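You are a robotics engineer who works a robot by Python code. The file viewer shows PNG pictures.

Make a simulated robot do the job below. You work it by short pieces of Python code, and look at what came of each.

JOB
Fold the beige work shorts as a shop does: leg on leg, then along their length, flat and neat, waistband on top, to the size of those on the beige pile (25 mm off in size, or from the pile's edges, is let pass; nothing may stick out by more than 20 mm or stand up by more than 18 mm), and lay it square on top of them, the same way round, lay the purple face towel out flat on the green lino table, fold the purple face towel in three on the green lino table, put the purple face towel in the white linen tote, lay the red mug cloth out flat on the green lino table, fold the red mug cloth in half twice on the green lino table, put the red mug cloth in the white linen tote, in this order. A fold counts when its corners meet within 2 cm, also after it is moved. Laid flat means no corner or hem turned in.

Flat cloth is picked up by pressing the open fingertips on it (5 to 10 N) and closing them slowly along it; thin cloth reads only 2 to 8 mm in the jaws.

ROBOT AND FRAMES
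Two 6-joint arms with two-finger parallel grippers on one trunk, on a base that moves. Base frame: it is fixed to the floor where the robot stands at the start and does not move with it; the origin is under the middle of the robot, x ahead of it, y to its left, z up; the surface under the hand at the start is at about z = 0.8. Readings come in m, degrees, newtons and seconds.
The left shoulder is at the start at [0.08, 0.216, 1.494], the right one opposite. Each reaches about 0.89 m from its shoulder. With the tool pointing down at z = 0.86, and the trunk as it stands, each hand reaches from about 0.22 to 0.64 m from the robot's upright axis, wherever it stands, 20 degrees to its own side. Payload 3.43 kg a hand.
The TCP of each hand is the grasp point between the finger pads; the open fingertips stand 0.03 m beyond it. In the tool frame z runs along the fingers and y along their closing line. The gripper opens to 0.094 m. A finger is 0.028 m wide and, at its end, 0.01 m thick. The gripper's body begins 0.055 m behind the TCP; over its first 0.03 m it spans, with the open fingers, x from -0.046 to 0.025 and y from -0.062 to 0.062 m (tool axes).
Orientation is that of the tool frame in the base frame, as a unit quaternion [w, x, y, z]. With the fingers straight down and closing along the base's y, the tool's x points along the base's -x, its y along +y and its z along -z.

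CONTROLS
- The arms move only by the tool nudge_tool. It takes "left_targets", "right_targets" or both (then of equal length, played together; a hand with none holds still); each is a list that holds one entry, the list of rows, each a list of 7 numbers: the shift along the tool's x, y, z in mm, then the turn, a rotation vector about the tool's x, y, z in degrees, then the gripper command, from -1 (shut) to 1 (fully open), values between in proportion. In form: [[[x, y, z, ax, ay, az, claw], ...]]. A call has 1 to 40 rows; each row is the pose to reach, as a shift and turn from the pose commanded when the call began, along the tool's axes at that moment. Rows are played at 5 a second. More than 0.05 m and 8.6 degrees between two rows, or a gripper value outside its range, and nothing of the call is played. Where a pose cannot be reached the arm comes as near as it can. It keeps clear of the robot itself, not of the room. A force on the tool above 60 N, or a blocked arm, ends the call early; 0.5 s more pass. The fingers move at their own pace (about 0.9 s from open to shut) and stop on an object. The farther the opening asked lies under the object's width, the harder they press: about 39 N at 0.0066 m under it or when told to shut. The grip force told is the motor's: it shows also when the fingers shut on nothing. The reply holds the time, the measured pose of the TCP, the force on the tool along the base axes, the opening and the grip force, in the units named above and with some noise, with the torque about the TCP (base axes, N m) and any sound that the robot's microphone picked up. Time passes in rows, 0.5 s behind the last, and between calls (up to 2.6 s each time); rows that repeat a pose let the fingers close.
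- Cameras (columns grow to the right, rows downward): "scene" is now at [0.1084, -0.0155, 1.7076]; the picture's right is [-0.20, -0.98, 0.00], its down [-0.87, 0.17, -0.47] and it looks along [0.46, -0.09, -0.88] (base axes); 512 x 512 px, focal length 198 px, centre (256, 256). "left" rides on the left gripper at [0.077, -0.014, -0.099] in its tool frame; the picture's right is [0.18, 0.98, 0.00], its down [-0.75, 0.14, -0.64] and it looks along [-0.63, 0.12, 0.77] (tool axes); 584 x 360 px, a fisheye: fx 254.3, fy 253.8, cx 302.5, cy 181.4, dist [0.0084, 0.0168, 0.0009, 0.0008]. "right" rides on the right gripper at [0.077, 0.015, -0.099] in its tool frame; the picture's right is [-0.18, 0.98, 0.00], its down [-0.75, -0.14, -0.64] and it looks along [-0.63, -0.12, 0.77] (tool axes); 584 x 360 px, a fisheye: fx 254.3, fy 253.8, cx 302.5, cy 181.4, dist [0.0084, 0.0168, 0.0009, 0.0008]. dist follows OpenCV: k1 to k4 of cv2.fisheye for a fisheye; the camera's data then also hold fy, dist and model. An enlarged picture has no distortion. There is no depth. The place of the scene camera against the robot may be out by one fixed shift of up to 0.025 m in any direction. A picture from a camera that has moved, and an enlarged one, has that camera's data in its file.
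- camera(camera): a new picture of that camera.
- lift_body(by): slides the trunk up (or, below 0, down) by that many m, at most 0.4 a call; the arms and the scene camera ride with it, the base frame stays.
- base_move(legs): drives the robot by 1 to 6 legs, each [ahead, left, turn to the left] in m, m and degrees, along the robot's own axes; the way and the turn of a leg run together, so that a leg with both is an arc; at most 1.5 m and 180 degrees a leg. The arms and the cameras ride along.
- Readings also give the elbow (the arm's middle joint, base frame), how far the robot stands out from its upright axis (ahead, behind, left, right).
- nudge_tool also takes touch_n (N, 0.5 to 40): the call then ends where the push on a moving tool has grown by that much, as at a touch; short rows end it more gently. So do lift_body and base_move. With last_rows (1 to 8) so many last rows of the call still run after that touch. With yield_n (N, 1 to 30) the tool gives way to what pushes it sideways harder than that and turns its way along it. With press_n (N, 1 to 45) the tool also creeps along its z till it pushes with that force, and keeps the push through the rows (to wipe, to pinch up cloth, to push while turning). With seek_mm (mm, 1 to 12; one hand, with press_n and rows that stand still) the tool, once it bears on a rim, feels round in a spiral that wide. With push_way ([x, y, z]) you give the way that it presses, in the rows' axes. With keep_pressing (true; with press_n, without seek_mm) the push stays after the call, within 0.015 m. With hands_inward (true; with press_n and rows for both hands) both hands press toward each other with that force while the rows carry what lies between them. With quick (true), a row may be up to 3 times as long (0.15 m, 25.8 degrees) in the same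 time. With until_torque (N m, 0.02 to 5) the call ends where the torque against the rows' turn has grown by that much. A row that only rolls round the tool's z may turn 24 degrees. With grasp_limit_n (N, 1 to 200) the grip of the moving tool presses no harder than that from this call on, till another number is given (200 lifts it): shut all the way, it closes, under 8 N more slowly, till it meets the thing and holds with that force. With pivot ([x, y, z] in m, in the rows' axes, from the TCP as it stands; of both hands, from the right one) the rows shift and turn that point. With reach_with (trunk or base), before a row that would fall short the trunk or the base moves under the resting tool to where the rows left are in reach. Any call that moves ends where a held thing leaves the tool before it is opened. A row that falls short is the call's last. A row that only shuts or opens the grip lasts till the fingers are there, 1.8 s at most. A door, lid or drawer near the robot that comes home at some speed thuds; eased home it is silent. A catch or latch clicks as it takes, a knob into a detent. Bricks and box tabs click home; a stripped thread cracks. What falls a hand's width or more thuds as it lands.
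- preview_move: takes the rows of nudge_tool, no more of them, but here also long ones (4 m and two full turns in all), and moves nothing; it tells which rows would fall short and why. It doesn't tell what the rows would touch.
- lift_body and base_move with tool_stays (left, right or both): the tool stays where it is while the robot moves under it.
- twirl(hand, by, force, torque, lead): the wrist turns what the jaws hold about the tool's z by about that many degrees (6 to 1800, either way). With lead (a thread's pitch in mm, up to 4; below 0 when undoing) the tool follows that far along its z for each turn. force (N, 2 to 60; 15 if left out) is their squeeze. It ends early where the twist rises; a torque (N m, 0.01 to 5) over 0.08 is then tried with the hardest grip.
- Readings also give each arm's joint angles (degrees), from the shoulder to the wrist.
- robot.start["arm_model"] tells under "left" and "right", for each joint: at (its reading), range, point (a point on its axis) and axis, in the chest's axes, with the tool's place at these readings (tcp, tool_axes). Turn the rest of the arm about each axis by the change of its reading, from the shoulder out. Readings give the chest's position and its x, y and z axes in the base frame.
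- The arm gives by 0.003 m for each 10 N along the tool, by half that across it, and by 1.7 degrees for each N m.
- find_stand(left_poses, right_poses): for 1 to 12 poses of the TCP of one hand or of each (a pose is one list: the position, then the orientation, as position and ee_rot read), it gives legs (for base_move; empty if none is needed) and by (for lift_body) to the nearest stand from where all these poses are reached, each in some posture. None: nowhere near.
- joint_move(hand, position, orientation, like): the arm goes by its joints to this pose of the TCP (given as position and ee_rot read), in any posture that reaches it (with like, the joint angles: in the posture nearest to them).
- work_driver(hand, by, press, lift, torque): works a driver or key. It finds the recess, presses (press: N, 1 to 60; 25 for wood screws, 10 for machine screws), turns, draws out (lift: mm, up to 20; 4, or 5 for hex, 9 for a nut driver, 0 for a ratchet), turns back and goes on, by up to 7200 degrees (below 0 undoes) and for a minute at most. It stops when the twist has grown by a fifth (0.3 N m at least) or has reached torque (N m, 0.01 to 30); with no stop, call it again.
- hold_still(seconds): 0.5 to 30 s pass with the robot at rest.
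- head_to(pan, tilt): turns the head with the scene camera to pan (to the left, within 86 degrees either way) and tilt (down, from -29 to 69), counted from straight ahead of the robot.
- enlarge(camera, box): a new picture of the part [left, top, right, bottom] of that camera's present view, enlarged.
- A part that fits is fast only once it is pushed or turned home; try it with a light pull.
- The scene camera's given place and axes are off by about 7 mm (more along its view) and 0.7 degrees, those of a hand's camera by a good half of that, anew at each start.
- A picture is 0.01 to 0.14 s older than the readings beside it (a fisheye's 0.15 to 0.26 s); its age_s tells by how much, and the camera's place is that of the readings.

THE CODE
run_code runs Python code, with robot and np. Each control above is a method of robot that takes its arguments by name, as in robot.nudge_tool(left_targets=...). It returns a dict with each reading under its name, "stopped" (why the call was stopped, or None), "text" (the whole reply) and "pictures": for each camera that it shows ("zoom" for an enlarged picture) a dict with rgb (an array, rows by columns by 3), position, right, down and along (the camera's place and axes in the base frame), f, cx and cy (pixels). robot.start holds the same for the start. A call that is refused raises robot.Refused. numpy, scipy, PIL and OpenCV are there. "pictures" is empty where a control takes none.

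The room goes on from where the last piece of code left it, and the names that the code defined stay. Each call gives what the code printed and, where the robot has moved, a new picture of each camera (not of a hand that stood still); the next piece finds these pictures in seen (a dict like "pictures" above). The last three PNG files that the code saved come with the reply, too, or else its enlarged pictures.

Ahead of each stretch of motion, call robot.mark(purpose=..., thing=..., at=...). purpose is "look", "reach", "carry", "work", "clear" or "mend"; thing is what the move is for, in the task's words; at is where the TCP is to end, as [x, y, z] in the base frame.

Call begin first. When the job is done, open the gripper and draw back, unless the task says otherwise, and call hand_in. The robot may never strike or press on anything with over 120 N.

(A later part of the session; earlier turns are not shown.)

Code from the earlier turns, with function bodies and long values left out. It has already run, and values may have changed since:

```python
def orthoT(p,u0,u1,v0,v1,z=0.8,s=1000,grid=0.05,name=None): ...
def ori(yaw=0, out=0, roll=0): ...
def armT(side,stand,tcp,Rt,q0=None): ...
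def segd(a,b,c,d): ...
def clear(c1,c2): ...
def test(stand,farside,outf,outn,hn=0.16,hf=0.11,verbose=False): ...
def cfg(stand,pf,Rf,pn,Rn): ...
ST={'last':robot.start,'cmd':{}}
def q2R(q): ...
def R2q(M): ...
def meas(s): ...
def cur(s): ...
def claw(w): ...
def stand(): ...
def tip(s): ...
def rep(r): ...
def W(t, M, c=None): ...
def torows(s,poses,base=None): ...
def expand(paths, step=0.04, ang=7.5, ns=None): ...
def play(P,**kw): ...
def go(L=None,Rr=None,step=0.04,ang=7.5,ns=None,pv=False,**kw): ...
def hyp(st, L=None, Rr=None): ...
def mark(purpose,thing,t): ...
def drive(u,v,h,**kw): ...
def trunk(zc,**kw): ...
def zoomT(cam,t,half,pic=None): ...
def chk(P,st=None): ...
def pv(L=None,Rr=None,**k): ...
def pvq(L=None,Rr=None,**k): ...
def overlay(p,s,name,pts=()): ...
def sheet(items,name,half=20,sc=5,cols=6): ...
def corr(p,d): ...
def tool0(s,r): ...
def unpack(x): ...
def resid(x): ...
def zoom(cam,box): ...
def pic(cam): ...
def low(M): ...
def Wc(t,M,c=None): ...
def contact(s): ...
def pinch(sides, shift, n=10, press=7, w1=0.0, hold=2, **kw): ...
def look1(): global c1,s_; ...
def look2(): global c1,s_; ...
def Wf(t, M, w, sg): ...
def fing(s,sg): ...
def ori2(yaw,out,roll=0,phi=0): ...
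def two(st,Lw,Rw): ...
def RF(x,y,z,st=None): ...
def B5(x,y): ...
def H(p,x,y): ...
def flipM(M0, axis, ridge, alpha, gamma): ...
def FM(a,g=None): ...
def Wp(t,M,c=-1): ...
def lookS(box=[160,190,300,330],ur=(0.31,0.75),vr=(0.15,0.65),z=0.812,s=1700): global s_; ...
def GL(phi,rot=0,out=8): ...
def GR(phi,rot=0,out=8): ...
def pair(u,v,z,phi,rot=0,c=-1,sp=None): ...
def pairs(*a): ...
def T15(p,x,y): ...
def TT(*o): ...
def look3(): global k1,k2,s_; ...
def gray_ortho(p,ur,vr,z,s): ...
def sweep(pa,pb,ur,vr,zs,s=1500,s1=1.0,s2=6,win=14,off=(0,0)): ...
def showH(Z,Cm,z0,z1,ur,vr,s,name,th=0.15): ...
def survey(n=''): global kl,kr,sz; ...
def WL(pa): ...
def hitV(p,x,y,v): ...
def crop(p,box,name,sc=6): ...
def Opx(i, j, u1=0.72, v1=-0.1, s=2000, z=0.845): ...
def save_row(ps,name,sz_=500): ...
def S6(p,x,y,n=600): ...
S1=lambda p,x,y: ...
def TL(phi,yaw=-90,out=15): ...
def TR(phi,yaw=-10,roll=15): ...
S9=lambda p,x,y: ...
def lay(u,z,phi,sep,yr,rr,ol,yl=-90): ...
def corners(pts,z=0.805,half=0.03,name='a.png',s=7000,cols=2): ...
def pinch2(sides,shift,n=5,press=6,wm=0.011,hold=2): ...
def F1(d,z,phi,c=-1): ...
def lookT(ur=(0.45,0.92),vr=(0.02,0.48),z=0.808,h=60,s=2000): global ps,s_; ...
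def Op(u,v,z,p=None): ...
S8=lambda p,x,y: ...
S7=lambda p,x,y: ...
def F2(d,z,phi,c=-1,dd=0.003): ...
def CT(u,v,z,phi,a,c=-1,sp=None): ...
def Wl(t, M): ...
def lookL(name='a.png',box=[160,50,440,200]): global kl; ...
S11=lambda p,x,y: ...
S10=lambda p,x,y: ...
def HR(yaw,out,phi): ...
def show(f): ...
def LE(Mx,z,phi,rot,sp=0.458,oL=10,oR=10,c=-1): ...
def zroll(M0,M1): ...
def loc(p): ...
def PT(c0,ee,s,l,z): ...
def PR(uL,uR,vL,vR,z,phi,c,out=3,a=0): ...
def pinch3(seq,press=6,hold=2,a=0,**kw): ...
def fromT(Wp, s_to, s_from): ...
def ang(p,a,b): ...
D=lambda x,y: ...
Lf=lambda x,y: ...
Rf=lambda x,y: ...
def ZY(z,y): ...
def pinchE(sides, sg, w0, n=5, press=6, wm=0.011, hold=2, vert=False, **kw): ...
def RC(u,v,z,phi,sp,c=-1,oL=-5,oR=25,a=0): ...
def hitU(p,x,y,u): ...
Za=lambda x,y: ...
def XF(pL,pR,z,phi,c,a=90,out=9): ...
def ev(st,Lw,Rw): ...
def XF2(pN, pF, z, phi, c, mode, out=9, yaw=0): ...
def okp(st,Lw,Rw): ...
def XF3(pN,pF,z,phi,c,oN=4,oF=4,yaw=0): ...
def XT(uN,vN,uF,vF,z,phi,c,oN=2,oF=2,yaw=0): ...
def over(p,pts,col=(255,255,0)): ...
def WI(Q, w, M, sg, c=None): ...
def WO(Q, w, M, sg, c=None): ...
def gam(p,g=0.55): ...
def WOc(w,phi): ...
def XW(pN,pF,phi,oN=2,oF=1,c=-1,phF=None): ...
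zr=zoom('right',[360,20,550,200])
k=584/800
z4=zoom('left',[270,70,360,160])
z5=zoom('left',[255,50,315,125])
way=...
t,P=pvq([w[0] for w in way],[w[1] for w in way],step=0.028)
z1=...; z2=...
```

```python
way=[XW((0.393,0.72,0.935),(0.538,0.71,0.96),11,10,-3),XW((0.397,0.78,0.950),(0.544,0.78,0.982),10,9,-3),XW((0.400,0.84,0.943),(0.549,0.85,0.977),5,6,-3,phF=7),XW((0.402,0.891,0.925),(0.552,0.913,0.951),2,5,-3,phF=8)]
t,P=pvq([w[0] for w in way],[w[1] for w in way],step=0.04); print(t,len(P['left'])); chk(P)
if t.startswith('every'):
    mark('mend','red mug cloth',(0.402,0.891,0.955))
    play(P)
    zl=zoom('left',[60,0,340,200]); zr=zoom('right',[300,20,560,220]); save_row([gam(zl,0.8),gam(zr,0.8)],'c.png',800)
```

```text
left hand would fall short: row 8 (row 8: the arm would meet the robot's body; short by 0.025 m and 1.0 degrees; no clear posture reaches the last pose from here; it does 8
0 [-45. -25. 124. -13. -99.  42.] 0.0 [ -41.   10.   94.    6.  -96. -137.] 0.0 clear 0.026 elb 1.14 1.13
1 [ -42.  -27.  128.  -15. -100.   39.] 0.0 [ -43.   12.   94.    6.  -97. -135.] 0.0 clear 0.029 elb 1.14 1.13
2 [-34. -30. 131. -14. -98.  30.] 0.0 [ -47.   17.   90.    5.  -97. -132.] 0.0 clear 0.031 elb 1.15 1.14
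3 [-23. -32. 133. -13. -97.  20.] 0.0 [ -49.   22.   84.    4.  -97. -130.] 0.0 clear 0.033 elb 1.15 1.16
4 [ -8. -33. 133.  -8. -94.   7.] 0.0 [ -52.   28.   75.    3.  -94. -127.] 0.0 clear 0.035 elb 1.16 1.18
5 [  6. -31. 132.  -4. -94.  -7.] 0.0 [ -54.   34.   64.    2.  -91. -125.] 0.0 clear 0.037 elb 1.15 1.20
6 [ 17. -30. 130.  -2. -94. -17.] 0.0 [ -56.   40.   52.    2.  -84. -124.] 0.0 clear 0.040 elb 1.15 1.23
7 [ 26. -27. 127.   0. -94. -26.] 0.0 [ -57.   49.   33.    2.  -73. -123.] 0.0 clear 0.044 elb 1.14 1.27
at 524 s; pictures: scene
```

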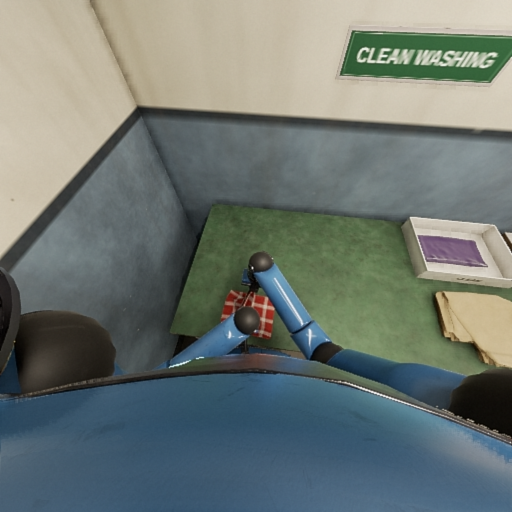

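```python
way=[XW((0.393,0.72,0.935),(0.538,0.71,0.96),11,10,-3),XW((0.397,0.78,0.950),(0.544,0.78,0.982),10,9,-3),XW((0.400,0.84,0.943),(0.549,0.85,0.977),9,6,-3),XW((0.402,0.888,0.925),(0.552,0.910,0.951),10,4,-3)]
t,P=pvq([w[0] for w in way],[w[1] for w in way],step=0.04); print(t,len(P['left']))
if t.startswith('every'):
    mark('mend','red mug cloth',(0.402,0.888,0.955))
    play(P)
    zl=zoom('left',[60,0,340,200]); zr=zoom('right',[300,20,560,220]); save_row([gam(zl,0.8),gam(zr,0.8)],'c.png',800)
```

```text
right hand would fall short: row 8 (row 8: the arm would meet the robot's body; short by 0.007 m and 0.0 degrees; no clear posture reaches the last pose from here; it doe 8
at 524 s; pictures: scene
```

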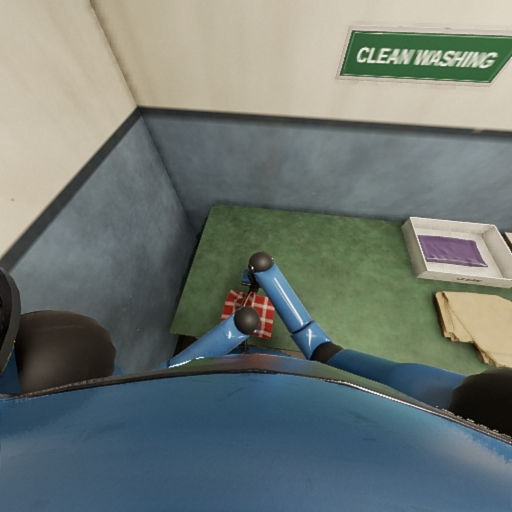

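```python
way=[XW((0.393,0.72,0.935),(0.538,0.71,0.96),11,10,-3),XW((0.397,0.78,0.950),(0.544,0.78,0.982),10,9,-3),XW((0.400,0.84,0.943),(0.549,0.85,0.977),9,6,-3,phF=11),XW((0.402,0.886,0.925),(0.552,0.908,0.951),10,4,-2,phF=14)]
t,P=pvq([w[0] for w in way],[w[1] for w in way],step=0.04); print(t,len(P['left']))
if t.startswith('every'):
    mark('mend','red mug cloth',(0.402,0.886,0.955))
    play(P)
    zl=zoom('left',[60,0,340,200]); zr=zoom('right',[300,20,560,220]); save_row([gam(zl,0.8),gam(zr,0.8)],'c.png',800)
```

```text
every row is in reach 8
t 525.9 stopped: None | stand [ 0.135  0.587 -0.011  1.48 ]
  left tip [0.401 0.886 0.926] F [ 0.5 -2.  -0.2] w 0.0036 g 8.5 q [14.6, -29.2, 0.0, 127.9, -8.4, -92.3, -15.9]
  right tip [0.551 0.908 0.952] F [0.4 1.4 1.5] w 0.0026 g 9.9 q [-55.6, 41.0, 0.0, 46.6, 6.4, -74.8, -125.1]
   left joints allow a turn about the tool's z of: [150.0, -180.0] / right joints allow a turn about the tool's z of: [290.0, -40.0]
at 526 s; pictures: scene, right, left, c.png
```

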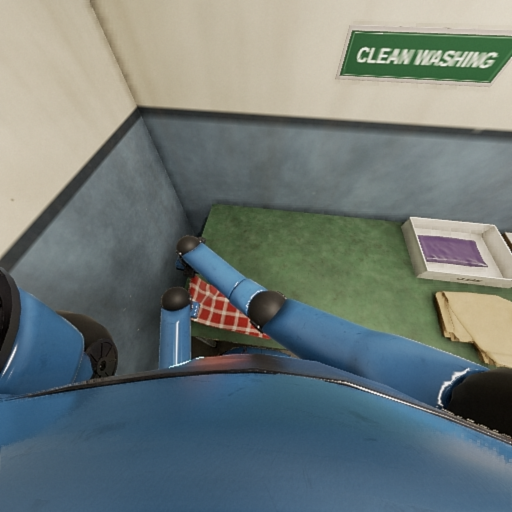

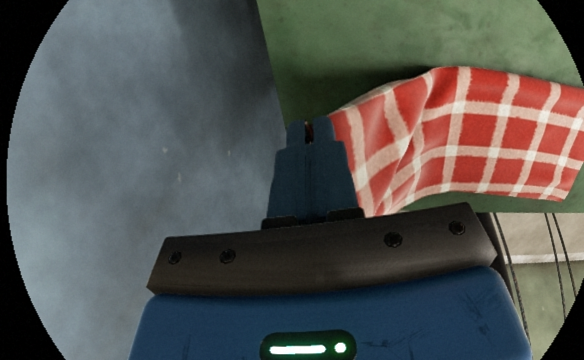

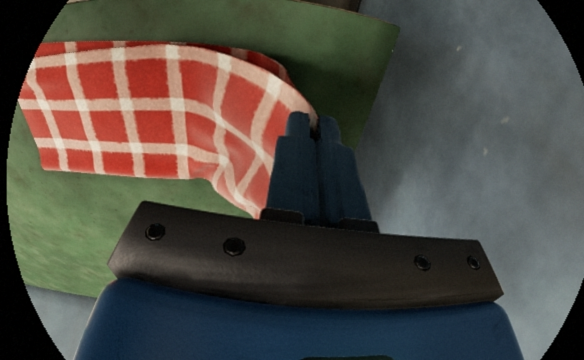

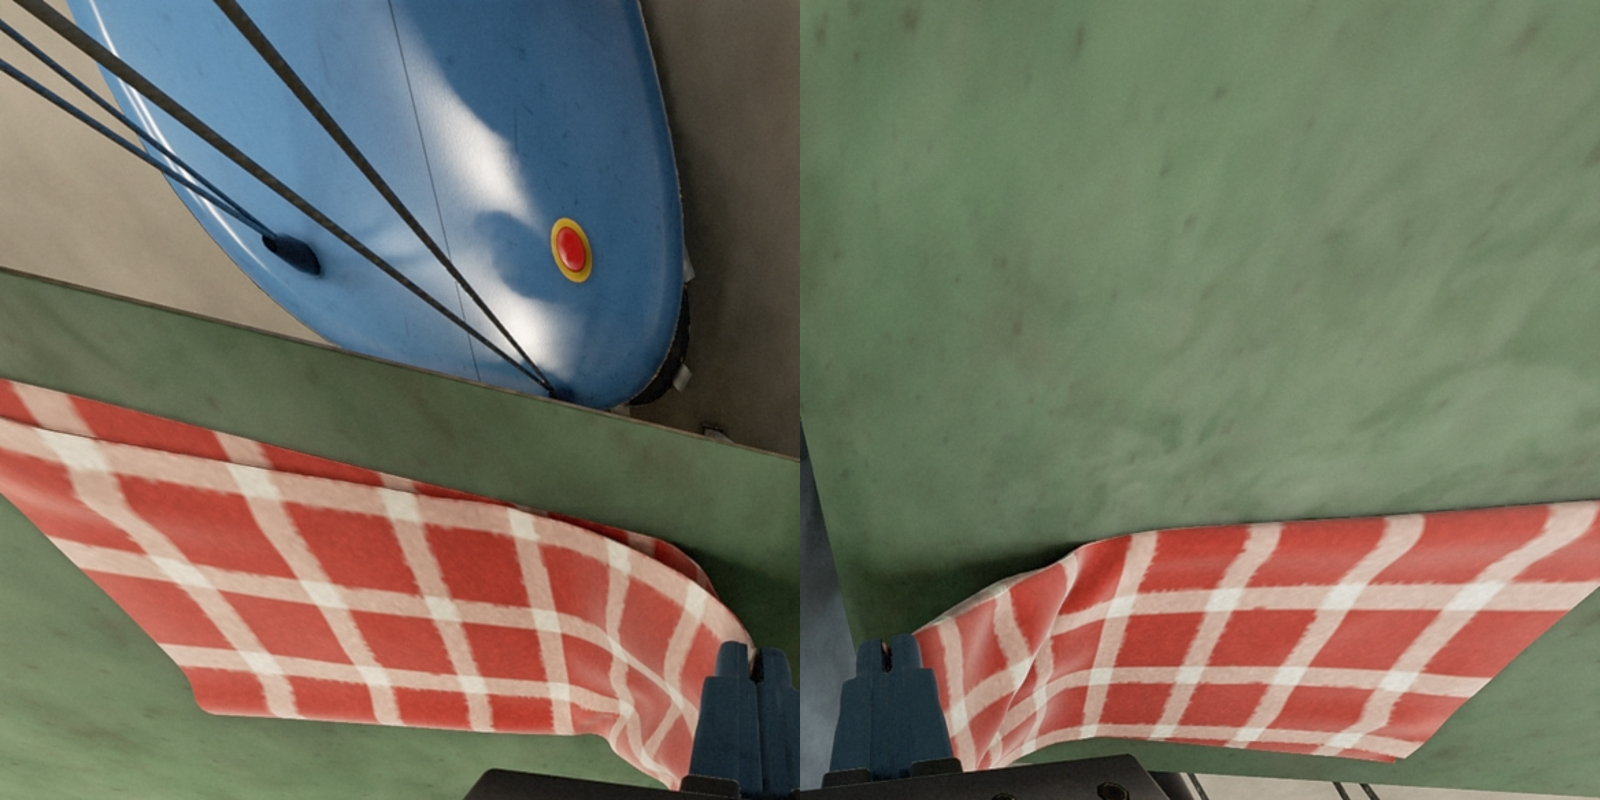

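```python
zl=zoom('left',[15,10,290,200])
orthoT(zl,0.33,0.61,0.52,0.90,0.803,s=2400,grid=0.02,name='a.png')
z2=zoom('right',[320,40,480,200]); z1=zoom('left',[150,10,340,200]); save_row([gam(z1,0.7),gam(z2,0.8)],'c.png',800)
```

```text
at 526 s; pictures: a.png, c.png
```

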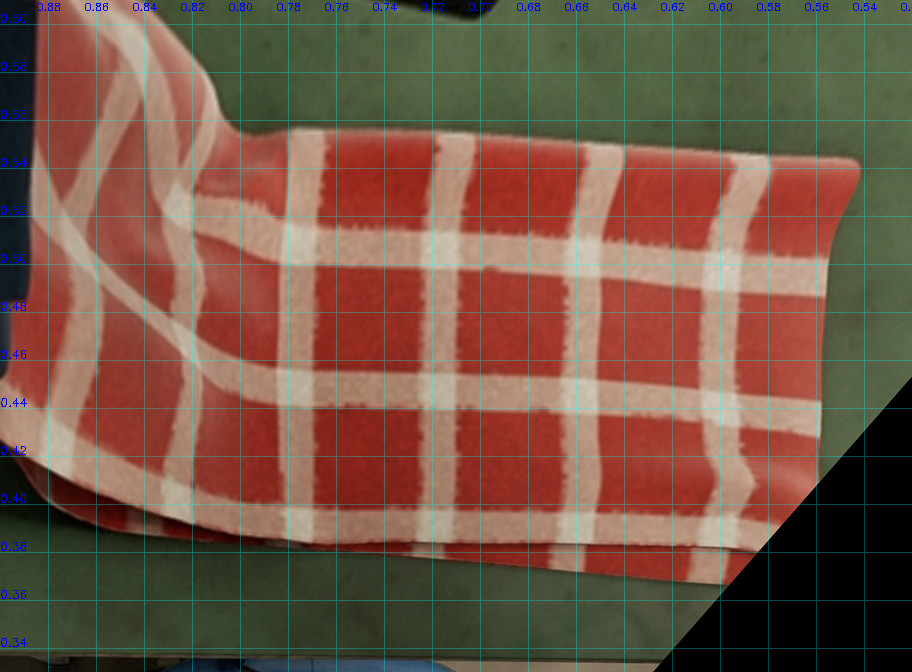

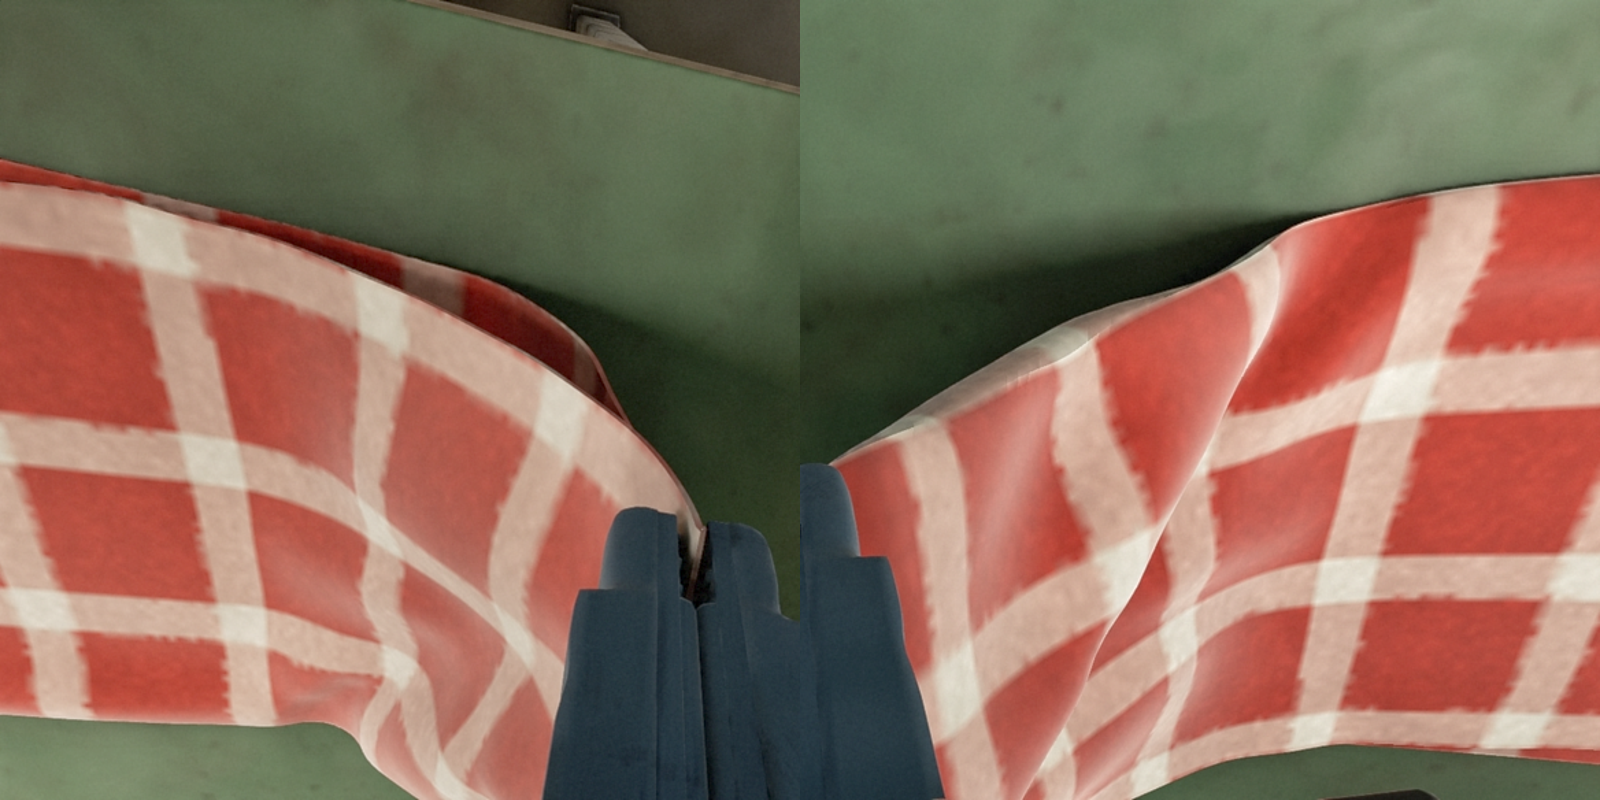

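```python
way=[XW((0.400,0.862,0.941),(0.550,0.878,0.972),9,5,-2,phF=11),XW((0.399,0.83,0.952),(0.548,0.84,0.986),8,6,-3),XW((0.397,0.79,0.957),(0.545,0.79,0.990),8,8,-3),XW((0.395,0.755,0.953),(0.542,0.75,0.984),8,10,-3)]
t,P=pvq([w[0] for w in way],[w[1] for w in way],step=0.028); print(t,len(P['left']))
if t.startswith('every'):
    mark('work','red mug cloth',(0.395,0.755,0.983))
    play(P)
    z1=zoom('left',[230,20,380,170]); z2=zoom('right',[260,30,410,180]); save_row([gam(z1,0.7),gam(z2,0.7)],'c.png',800)
    lookT((0.33,0.61),(0.50,0.90),0.806,50,2400)
```

```text
every row is in reach 8
t 528.6 stopped: None | stand [ 0.135  0.587 -0.011  1.48 ]
  left tip [0.394 0.754 0.954] F [-0.8 -1.6  1.2] w 0.0036 g 8.3 q [-30.0, -31.5, 0.0, 133.7, -11.9, -97.5, 27.3]
  right tip [0.541 0.749 0.985] F [1.  2.5 0.6] w 0.0026 g 9.7 q [-47.7, 19.1, 0.0, 89.7, 3.3, -100.6, -131.3]
   left joints allow a turn about the tool's z of: [200.0, -140.0] / right joints allow a turn about the tool's z of: [300.0, -40.0]
at 529 s; pictures: scene, right, left, c.png, a.png
```

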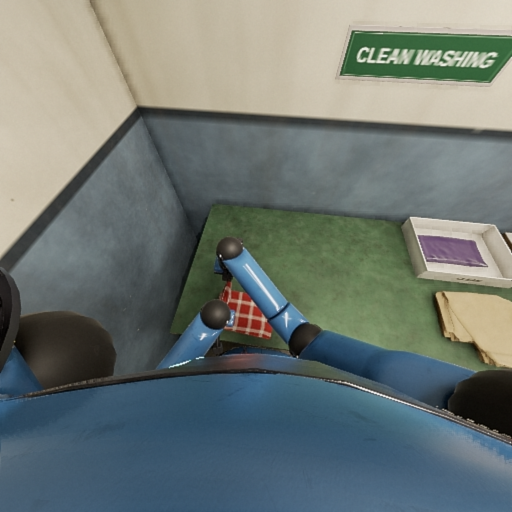

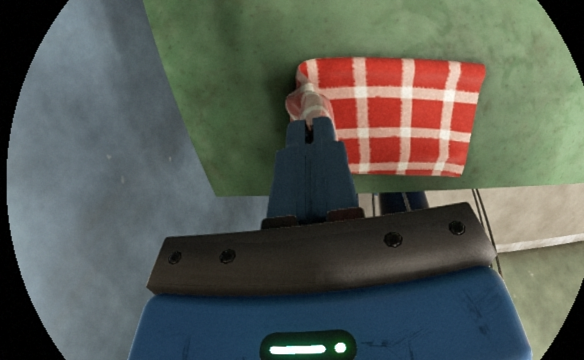

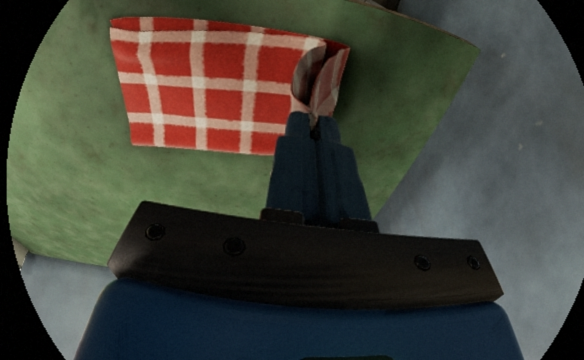

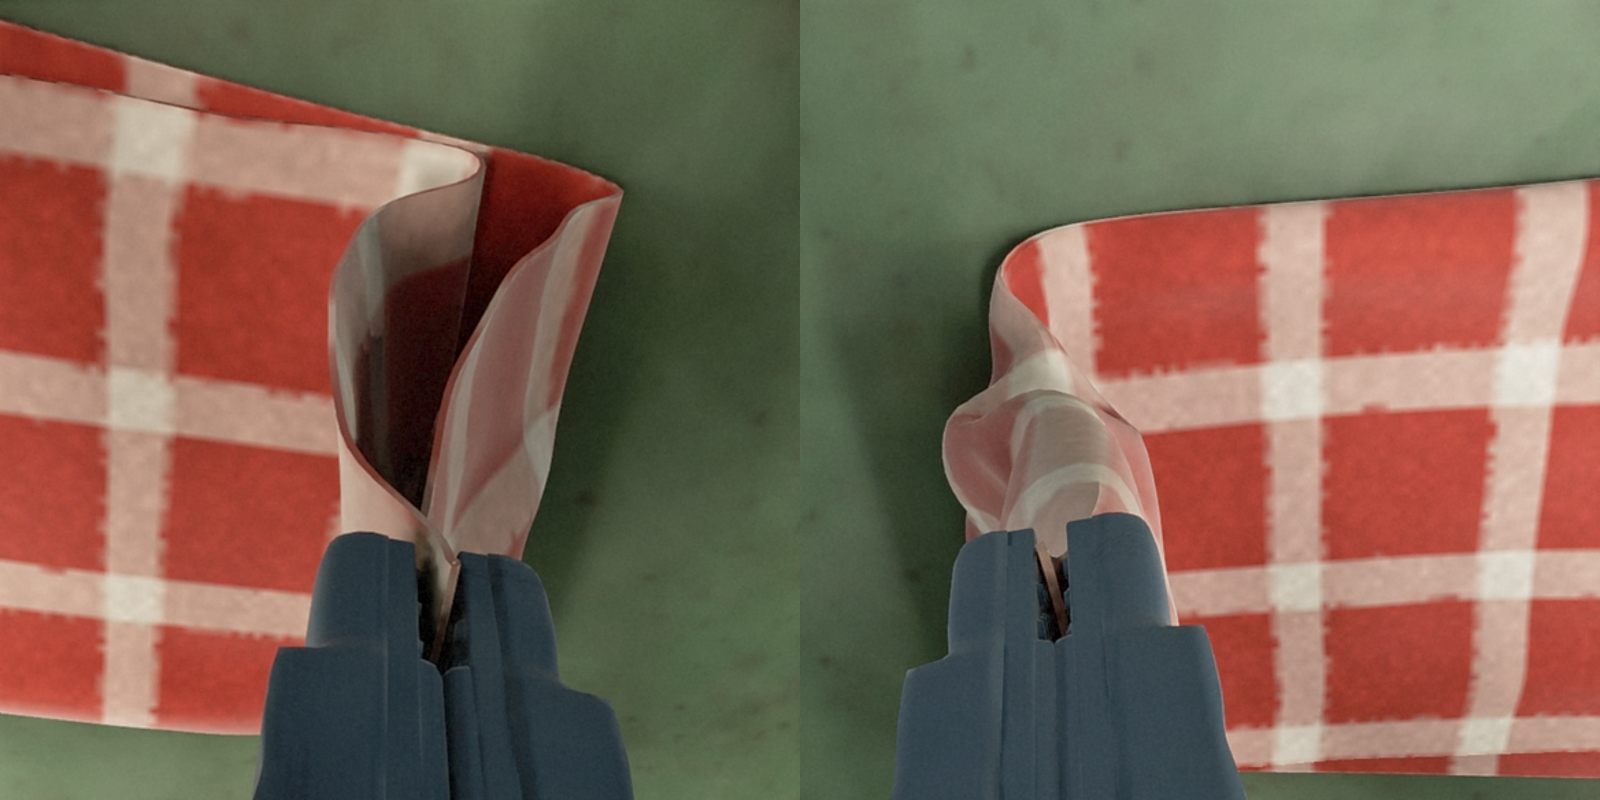

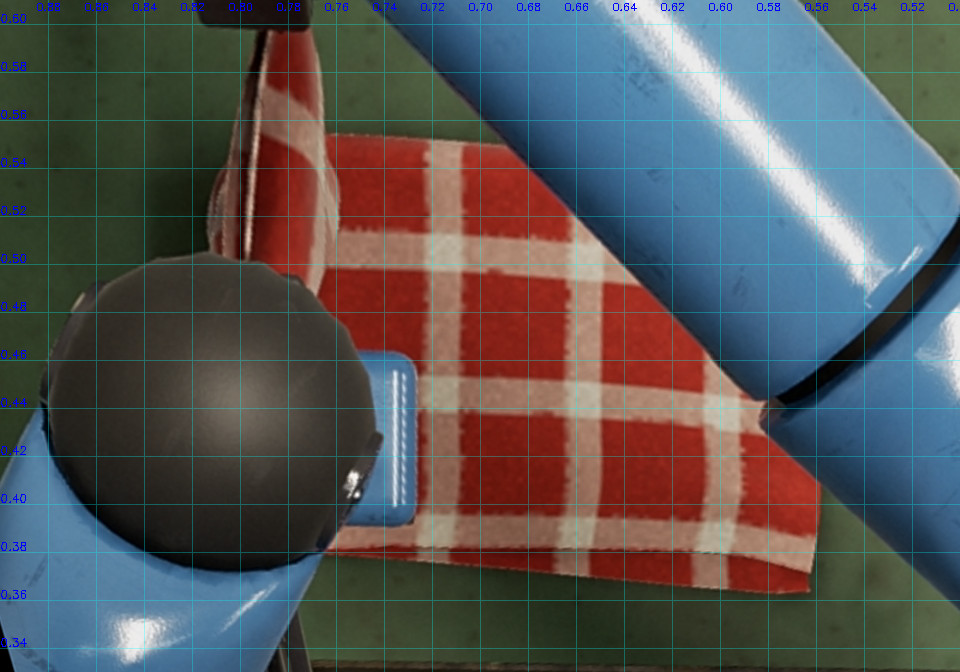

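```python
way=[XW((0.393,0.708,0.940),(0.538,0.692,0.970),8,10,-3),XW((0.390,0.675,0.915),(0.534,0.652,0.939),8,8,-1)]
t,P=pvq([w[0] for w in way],[w[1] for w in way],step=0.022); print(t,len(P['left']))
if t.startswith('every'):
    mark('work','red mug cloth',(0.390,0.675,0.945))
    play(P)
    z1=zoom('left',[260,30,420,170]); z2=zoom('right',[205,45,365,185]); save_row([gam(z1,0.7),gam(z2,0.7)],'c.png',800)
    lookT((0.33,0.61),(0.50,0.84),0.806,45,2600)
```

```text
every row is in reach 6
t 530.8 stopped: None | stand [ 0.135  0.587 -0.011  1.48 ]
  left tip [0.388 0.675 0.916] F [ 1.1 -0.6 -0.1] w 0.0036 g 8.7 q [-48.5, -22.7, 0.0, 122.1, -11.3, -99.8, 45.9]
  right tip [0.533 0.652 0.94 ] F [-0.8  0.7  0.3] w 0.0026 g 9.5 q [-38.2, 7.4, 0.0, 97.8, 5.8, -99.2, -140.4]
   left joints allow a turn about the tool's z of: [210.0, -120.0] / right joints allow a turn about the tool's z of: [310.0, -30.0]
at 531 s; pictures: scene, right, left, c.png, a.png
```

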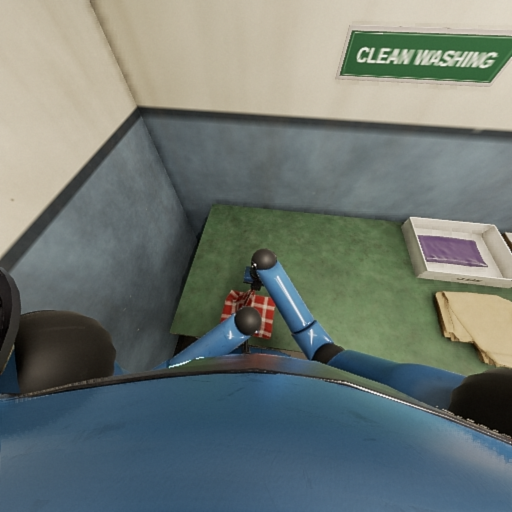

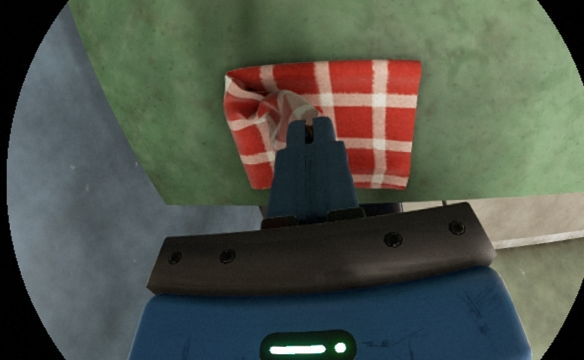

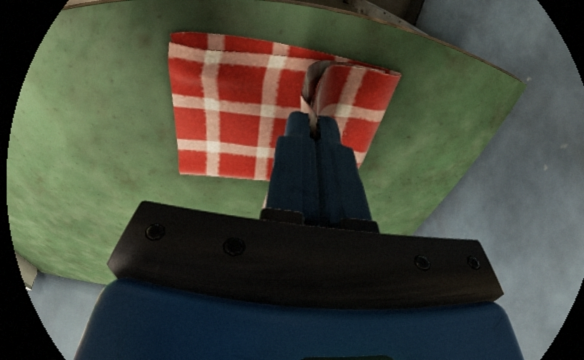

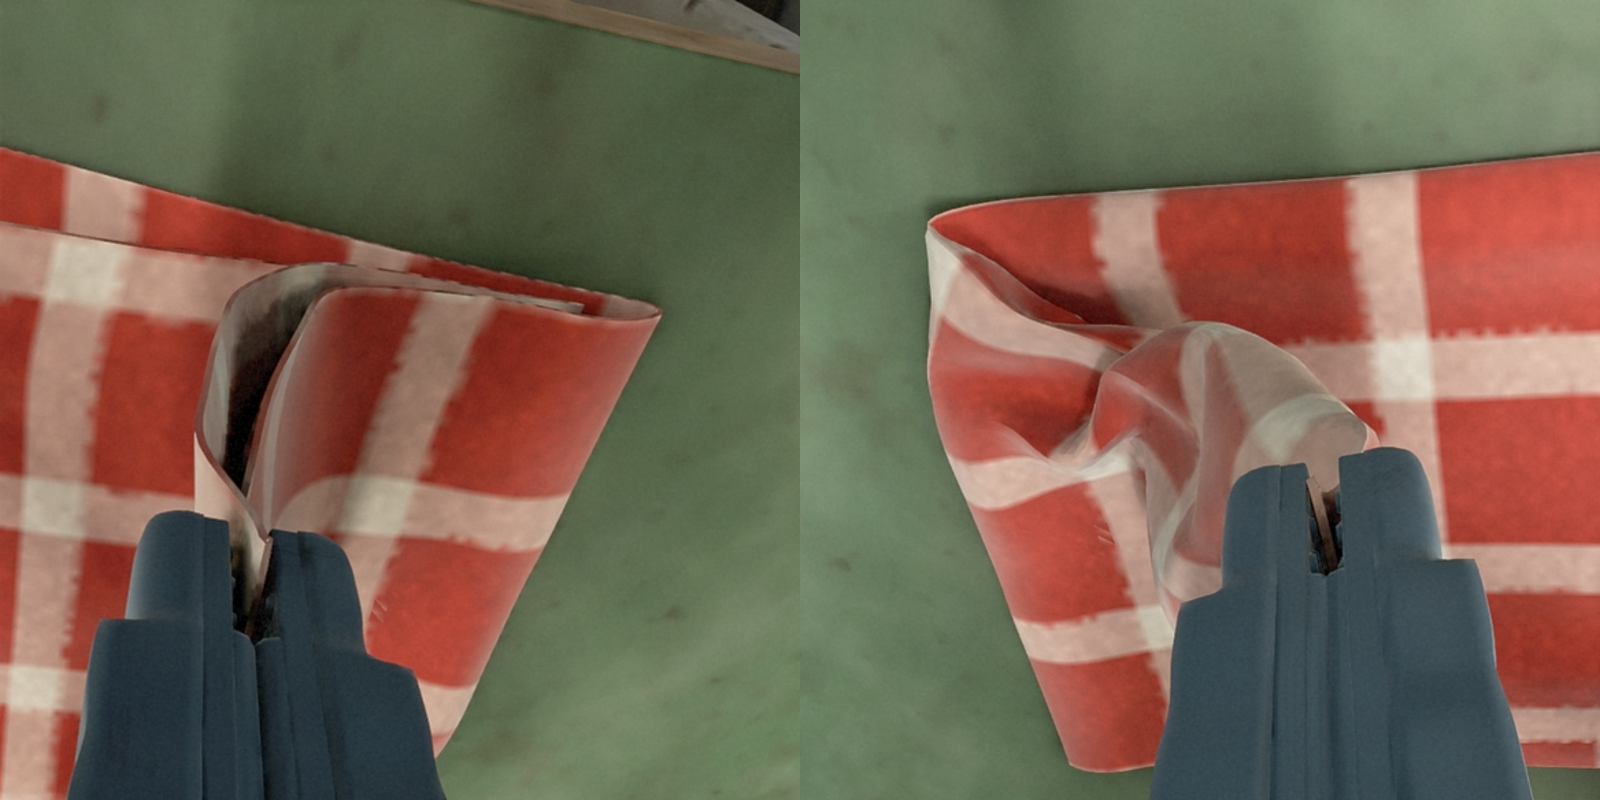

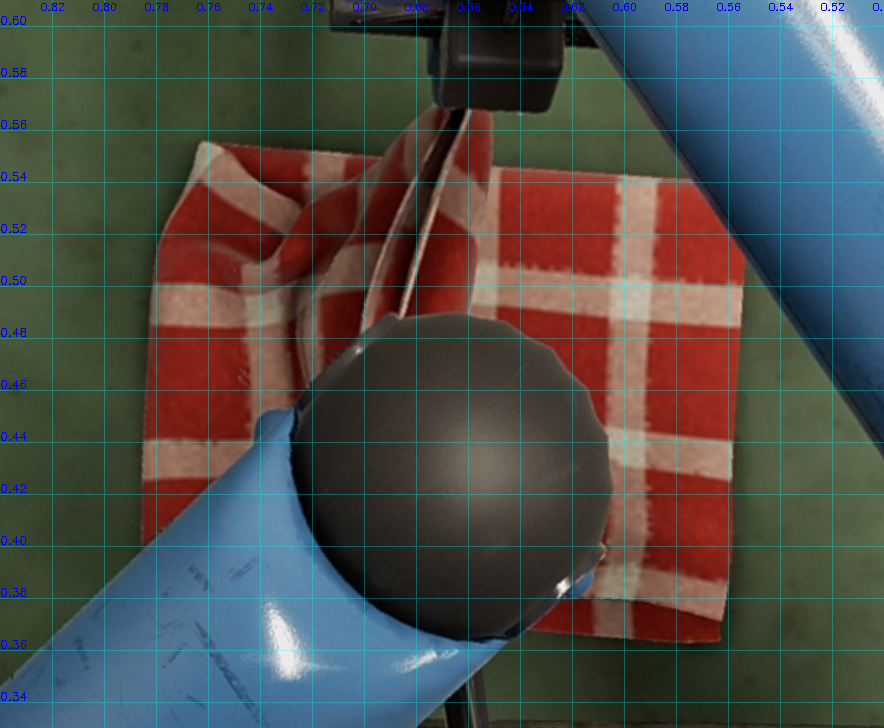

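```python
z1=zoom('left',[292,45,408,125]); save_row([gam(z1,0.6)],'c.png',1400)
zl=zoom('left',[150,10,420,220]); orthoT(zl,0.35,0.45,0.62,0.82,0.806,s=6000,grid=0.01,name='a.png')
```

```text
at 531 s; pictures: c.png, a.png
```

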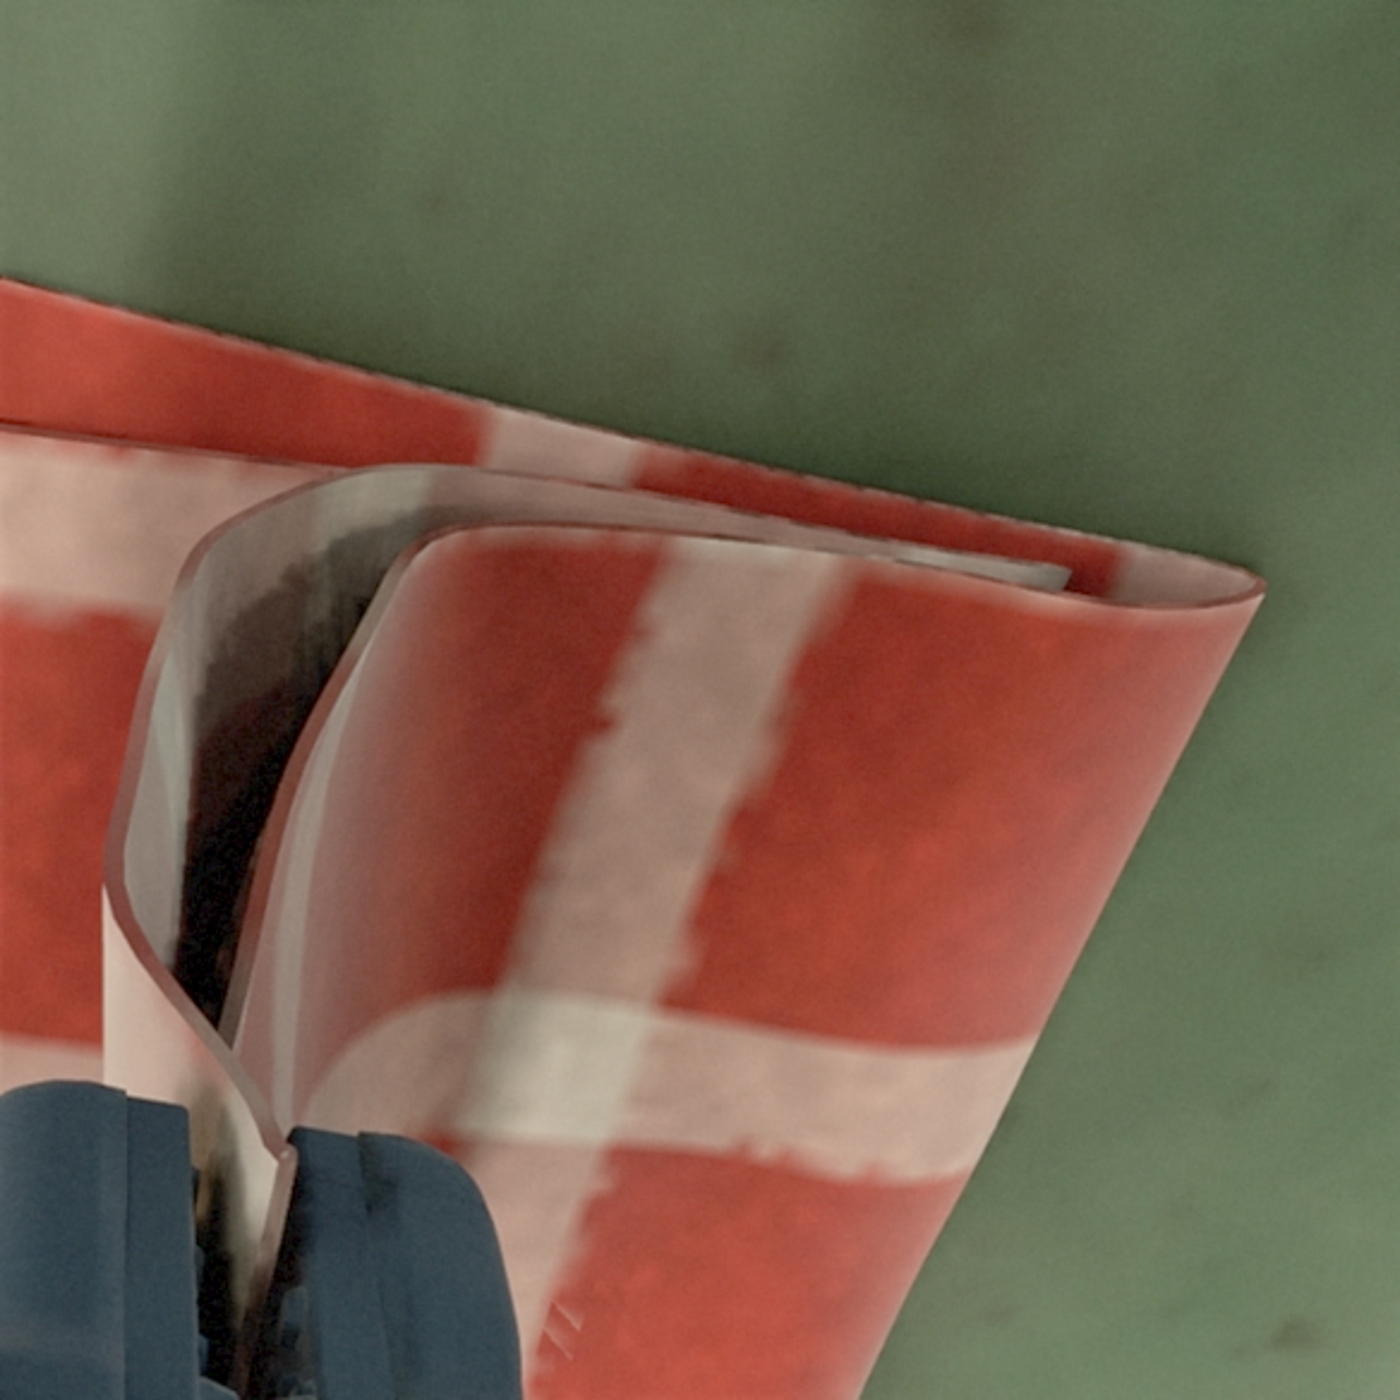

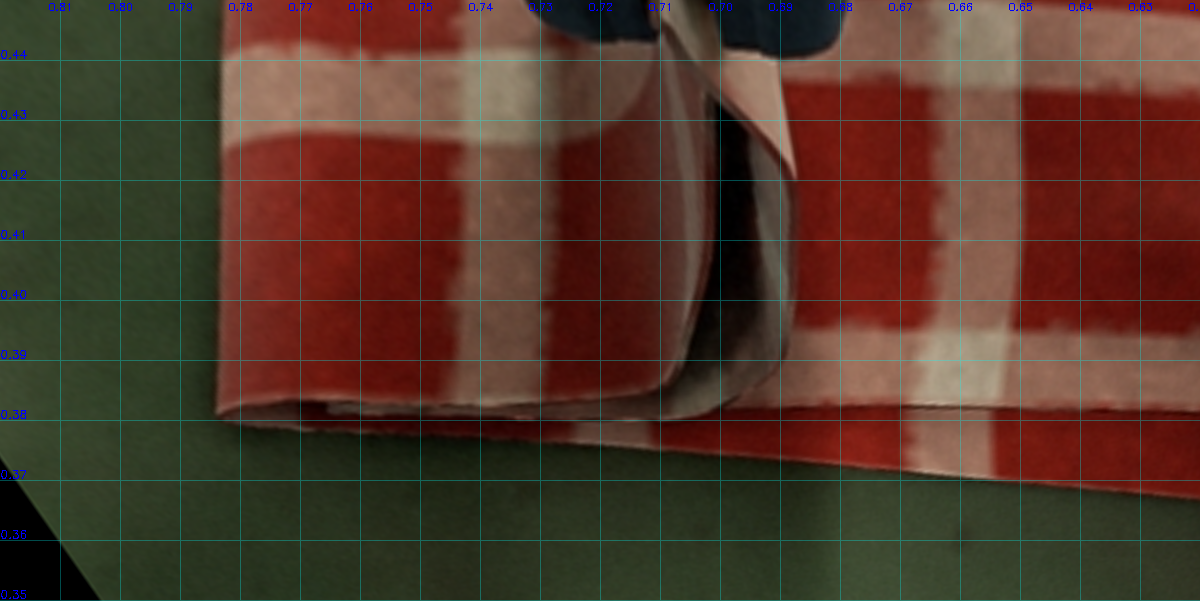

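```python
way=[XW((0.393,0.72,0.937),(0.538,0.71,0.964),9,10,-3),XW((0.397,0.78,0.950),(0.544,0.78,0.982),9,9,-3),XW((0.400,0.835,0.944),(0.549,0.845,0.977),9,6,-3,phF=11),XW((0.402,0.876,0.929),(0.551,0.896,0.957),10,4,-2,phF=13),
     XW((0.402,0.876,0.931),(0.551,0.896,0.959),10,4,-2,phF=13),XW((0.399,0.83,0.951),(0.548,0.84,0.986),8,6,-3),XW((0.397,0.79,0.957),(0.545,0.79,0.990),8,8,-3),XW((0.395,0.757,0.952),(0.542,0.754,0.983),8,10,-3)]
t,P=pvq([w[0] for w in way],[w[1] for w in way],step=[0.04]*5+[0.03]*3); print(t,len(P['left']))
if t.startswith('every'):
    mark('mend','red mug cloth',(0.395,0.757,0.982))
    play(P)
    z1=zoom('left',[230,20,380,170]); z2=zoom('right',[260,30,410,180]); save_row([gam(z1,0.7),gam(z2,0.7)],'c.png',800)
```

```text
every row is in reach 16
t 534.6 stopped: None | stand [ 0.135  0.587 -0.011  1.48 ]
  left tip [0.393 0.757 0.953] F [ 1.5 -2.  -1.1] w 0.0036 g 8.1 q [-29.1, -31.9, 0.0, 133.8, -11.6, -96.9, 26.5]
  right tip [0.541 0.753 0.984] F [2.3 2.  1.6] w 0.0026 g 9.9 q [-48.0, 19.6, 0.0, 88.7, 3.3, -100.3, -131.2]
   left joints allow a turn about the tool's z of: [190.0, -140.0] / right joints allow a turn about the tool's z of: [300.0, -40.0]
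at 535 s; pictures: scene, right, left, c.png
```

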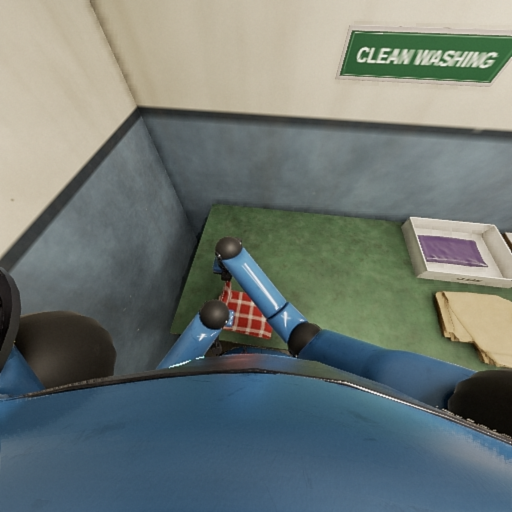

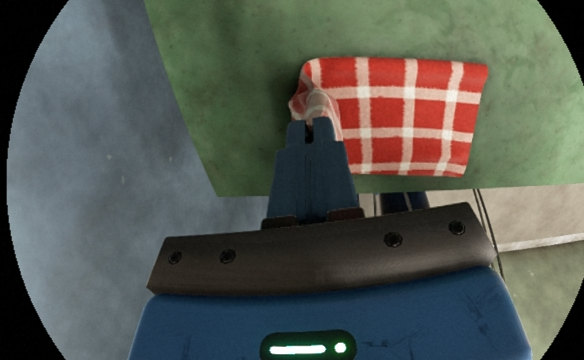

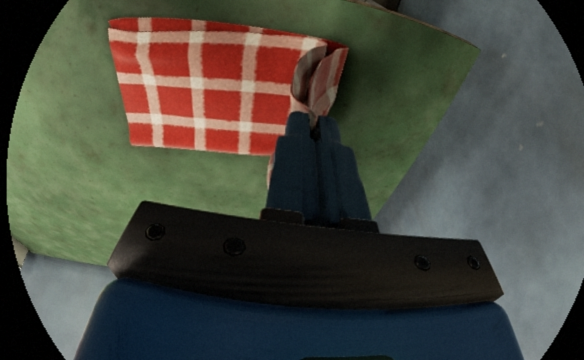

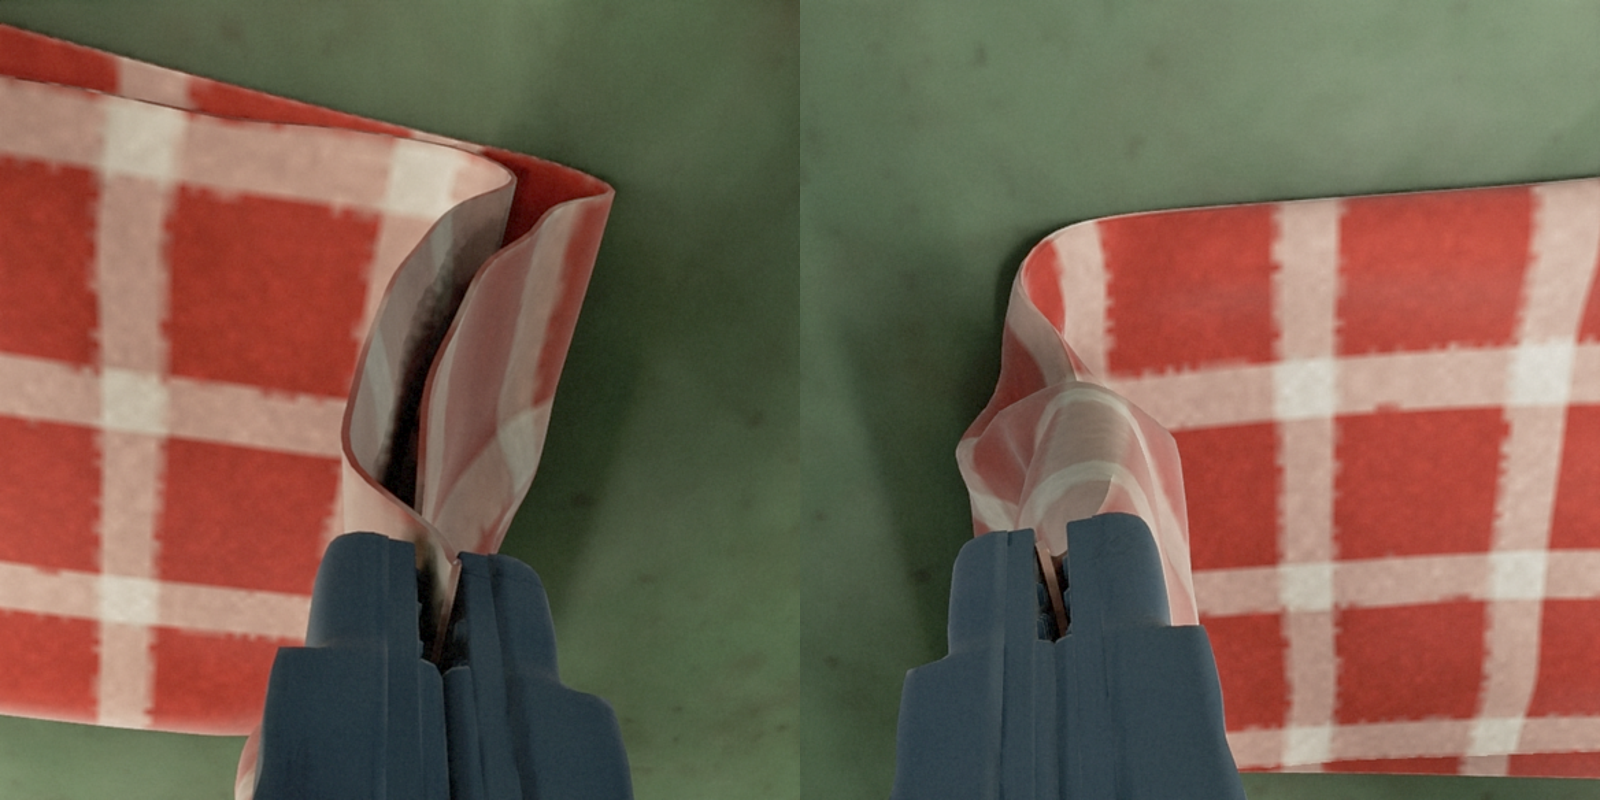

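```python
way=[XW((0.394,0.732,0.938),(0.540,0.728,0.967),8,10,-3),XW((0.392,0.712,0.922),(0.538,0.703,0.949),8,9,-2)]
t,P=pvq([w[0] for w in way],[w[1] for w in way],step=0.018); print(t,len(P['left']))
if t.startswith('every'):
    mark('work','red mug cloth',(0.392,0.712,0.952))
    play(P)
    z1=zoom('left',[255,25,405,175]); z2=zoom('right',[225,35,375,185]); save_row([gam(z1,0.7),gam(z2,0.7)],'c.png',800)
    lookT((0.33,0.61),(0.50,0.84),0.806,45,2600)
```

```text
every row is in reach 4
t 536.5 stopped: None | stand [ 0.135  0.586 -0.011  1.48 ]
  left tip [0.391 0.712 0.923] F [-0.3 -1.   0.6] w 0.0036 g 8.7 q [-41.4, -27.5, 0.0, 126.1, -12.0, -96.9, 39.0]
  right tip [0.538 0.702 0.95 ] F [0.6 2.4 0.4] w 0.0026 g 9.3 q [-43.5, 12.9, 0.0, 92.2, 4.5, -98.0, -135.5]
   left joints allow a turn about the tool's z of: [210.0, -130.0] / right joints allow a turn about the tool's z of: [300.0, -30.0]
at 536 s; pictures: scene, right, left, c.png, a.png
```

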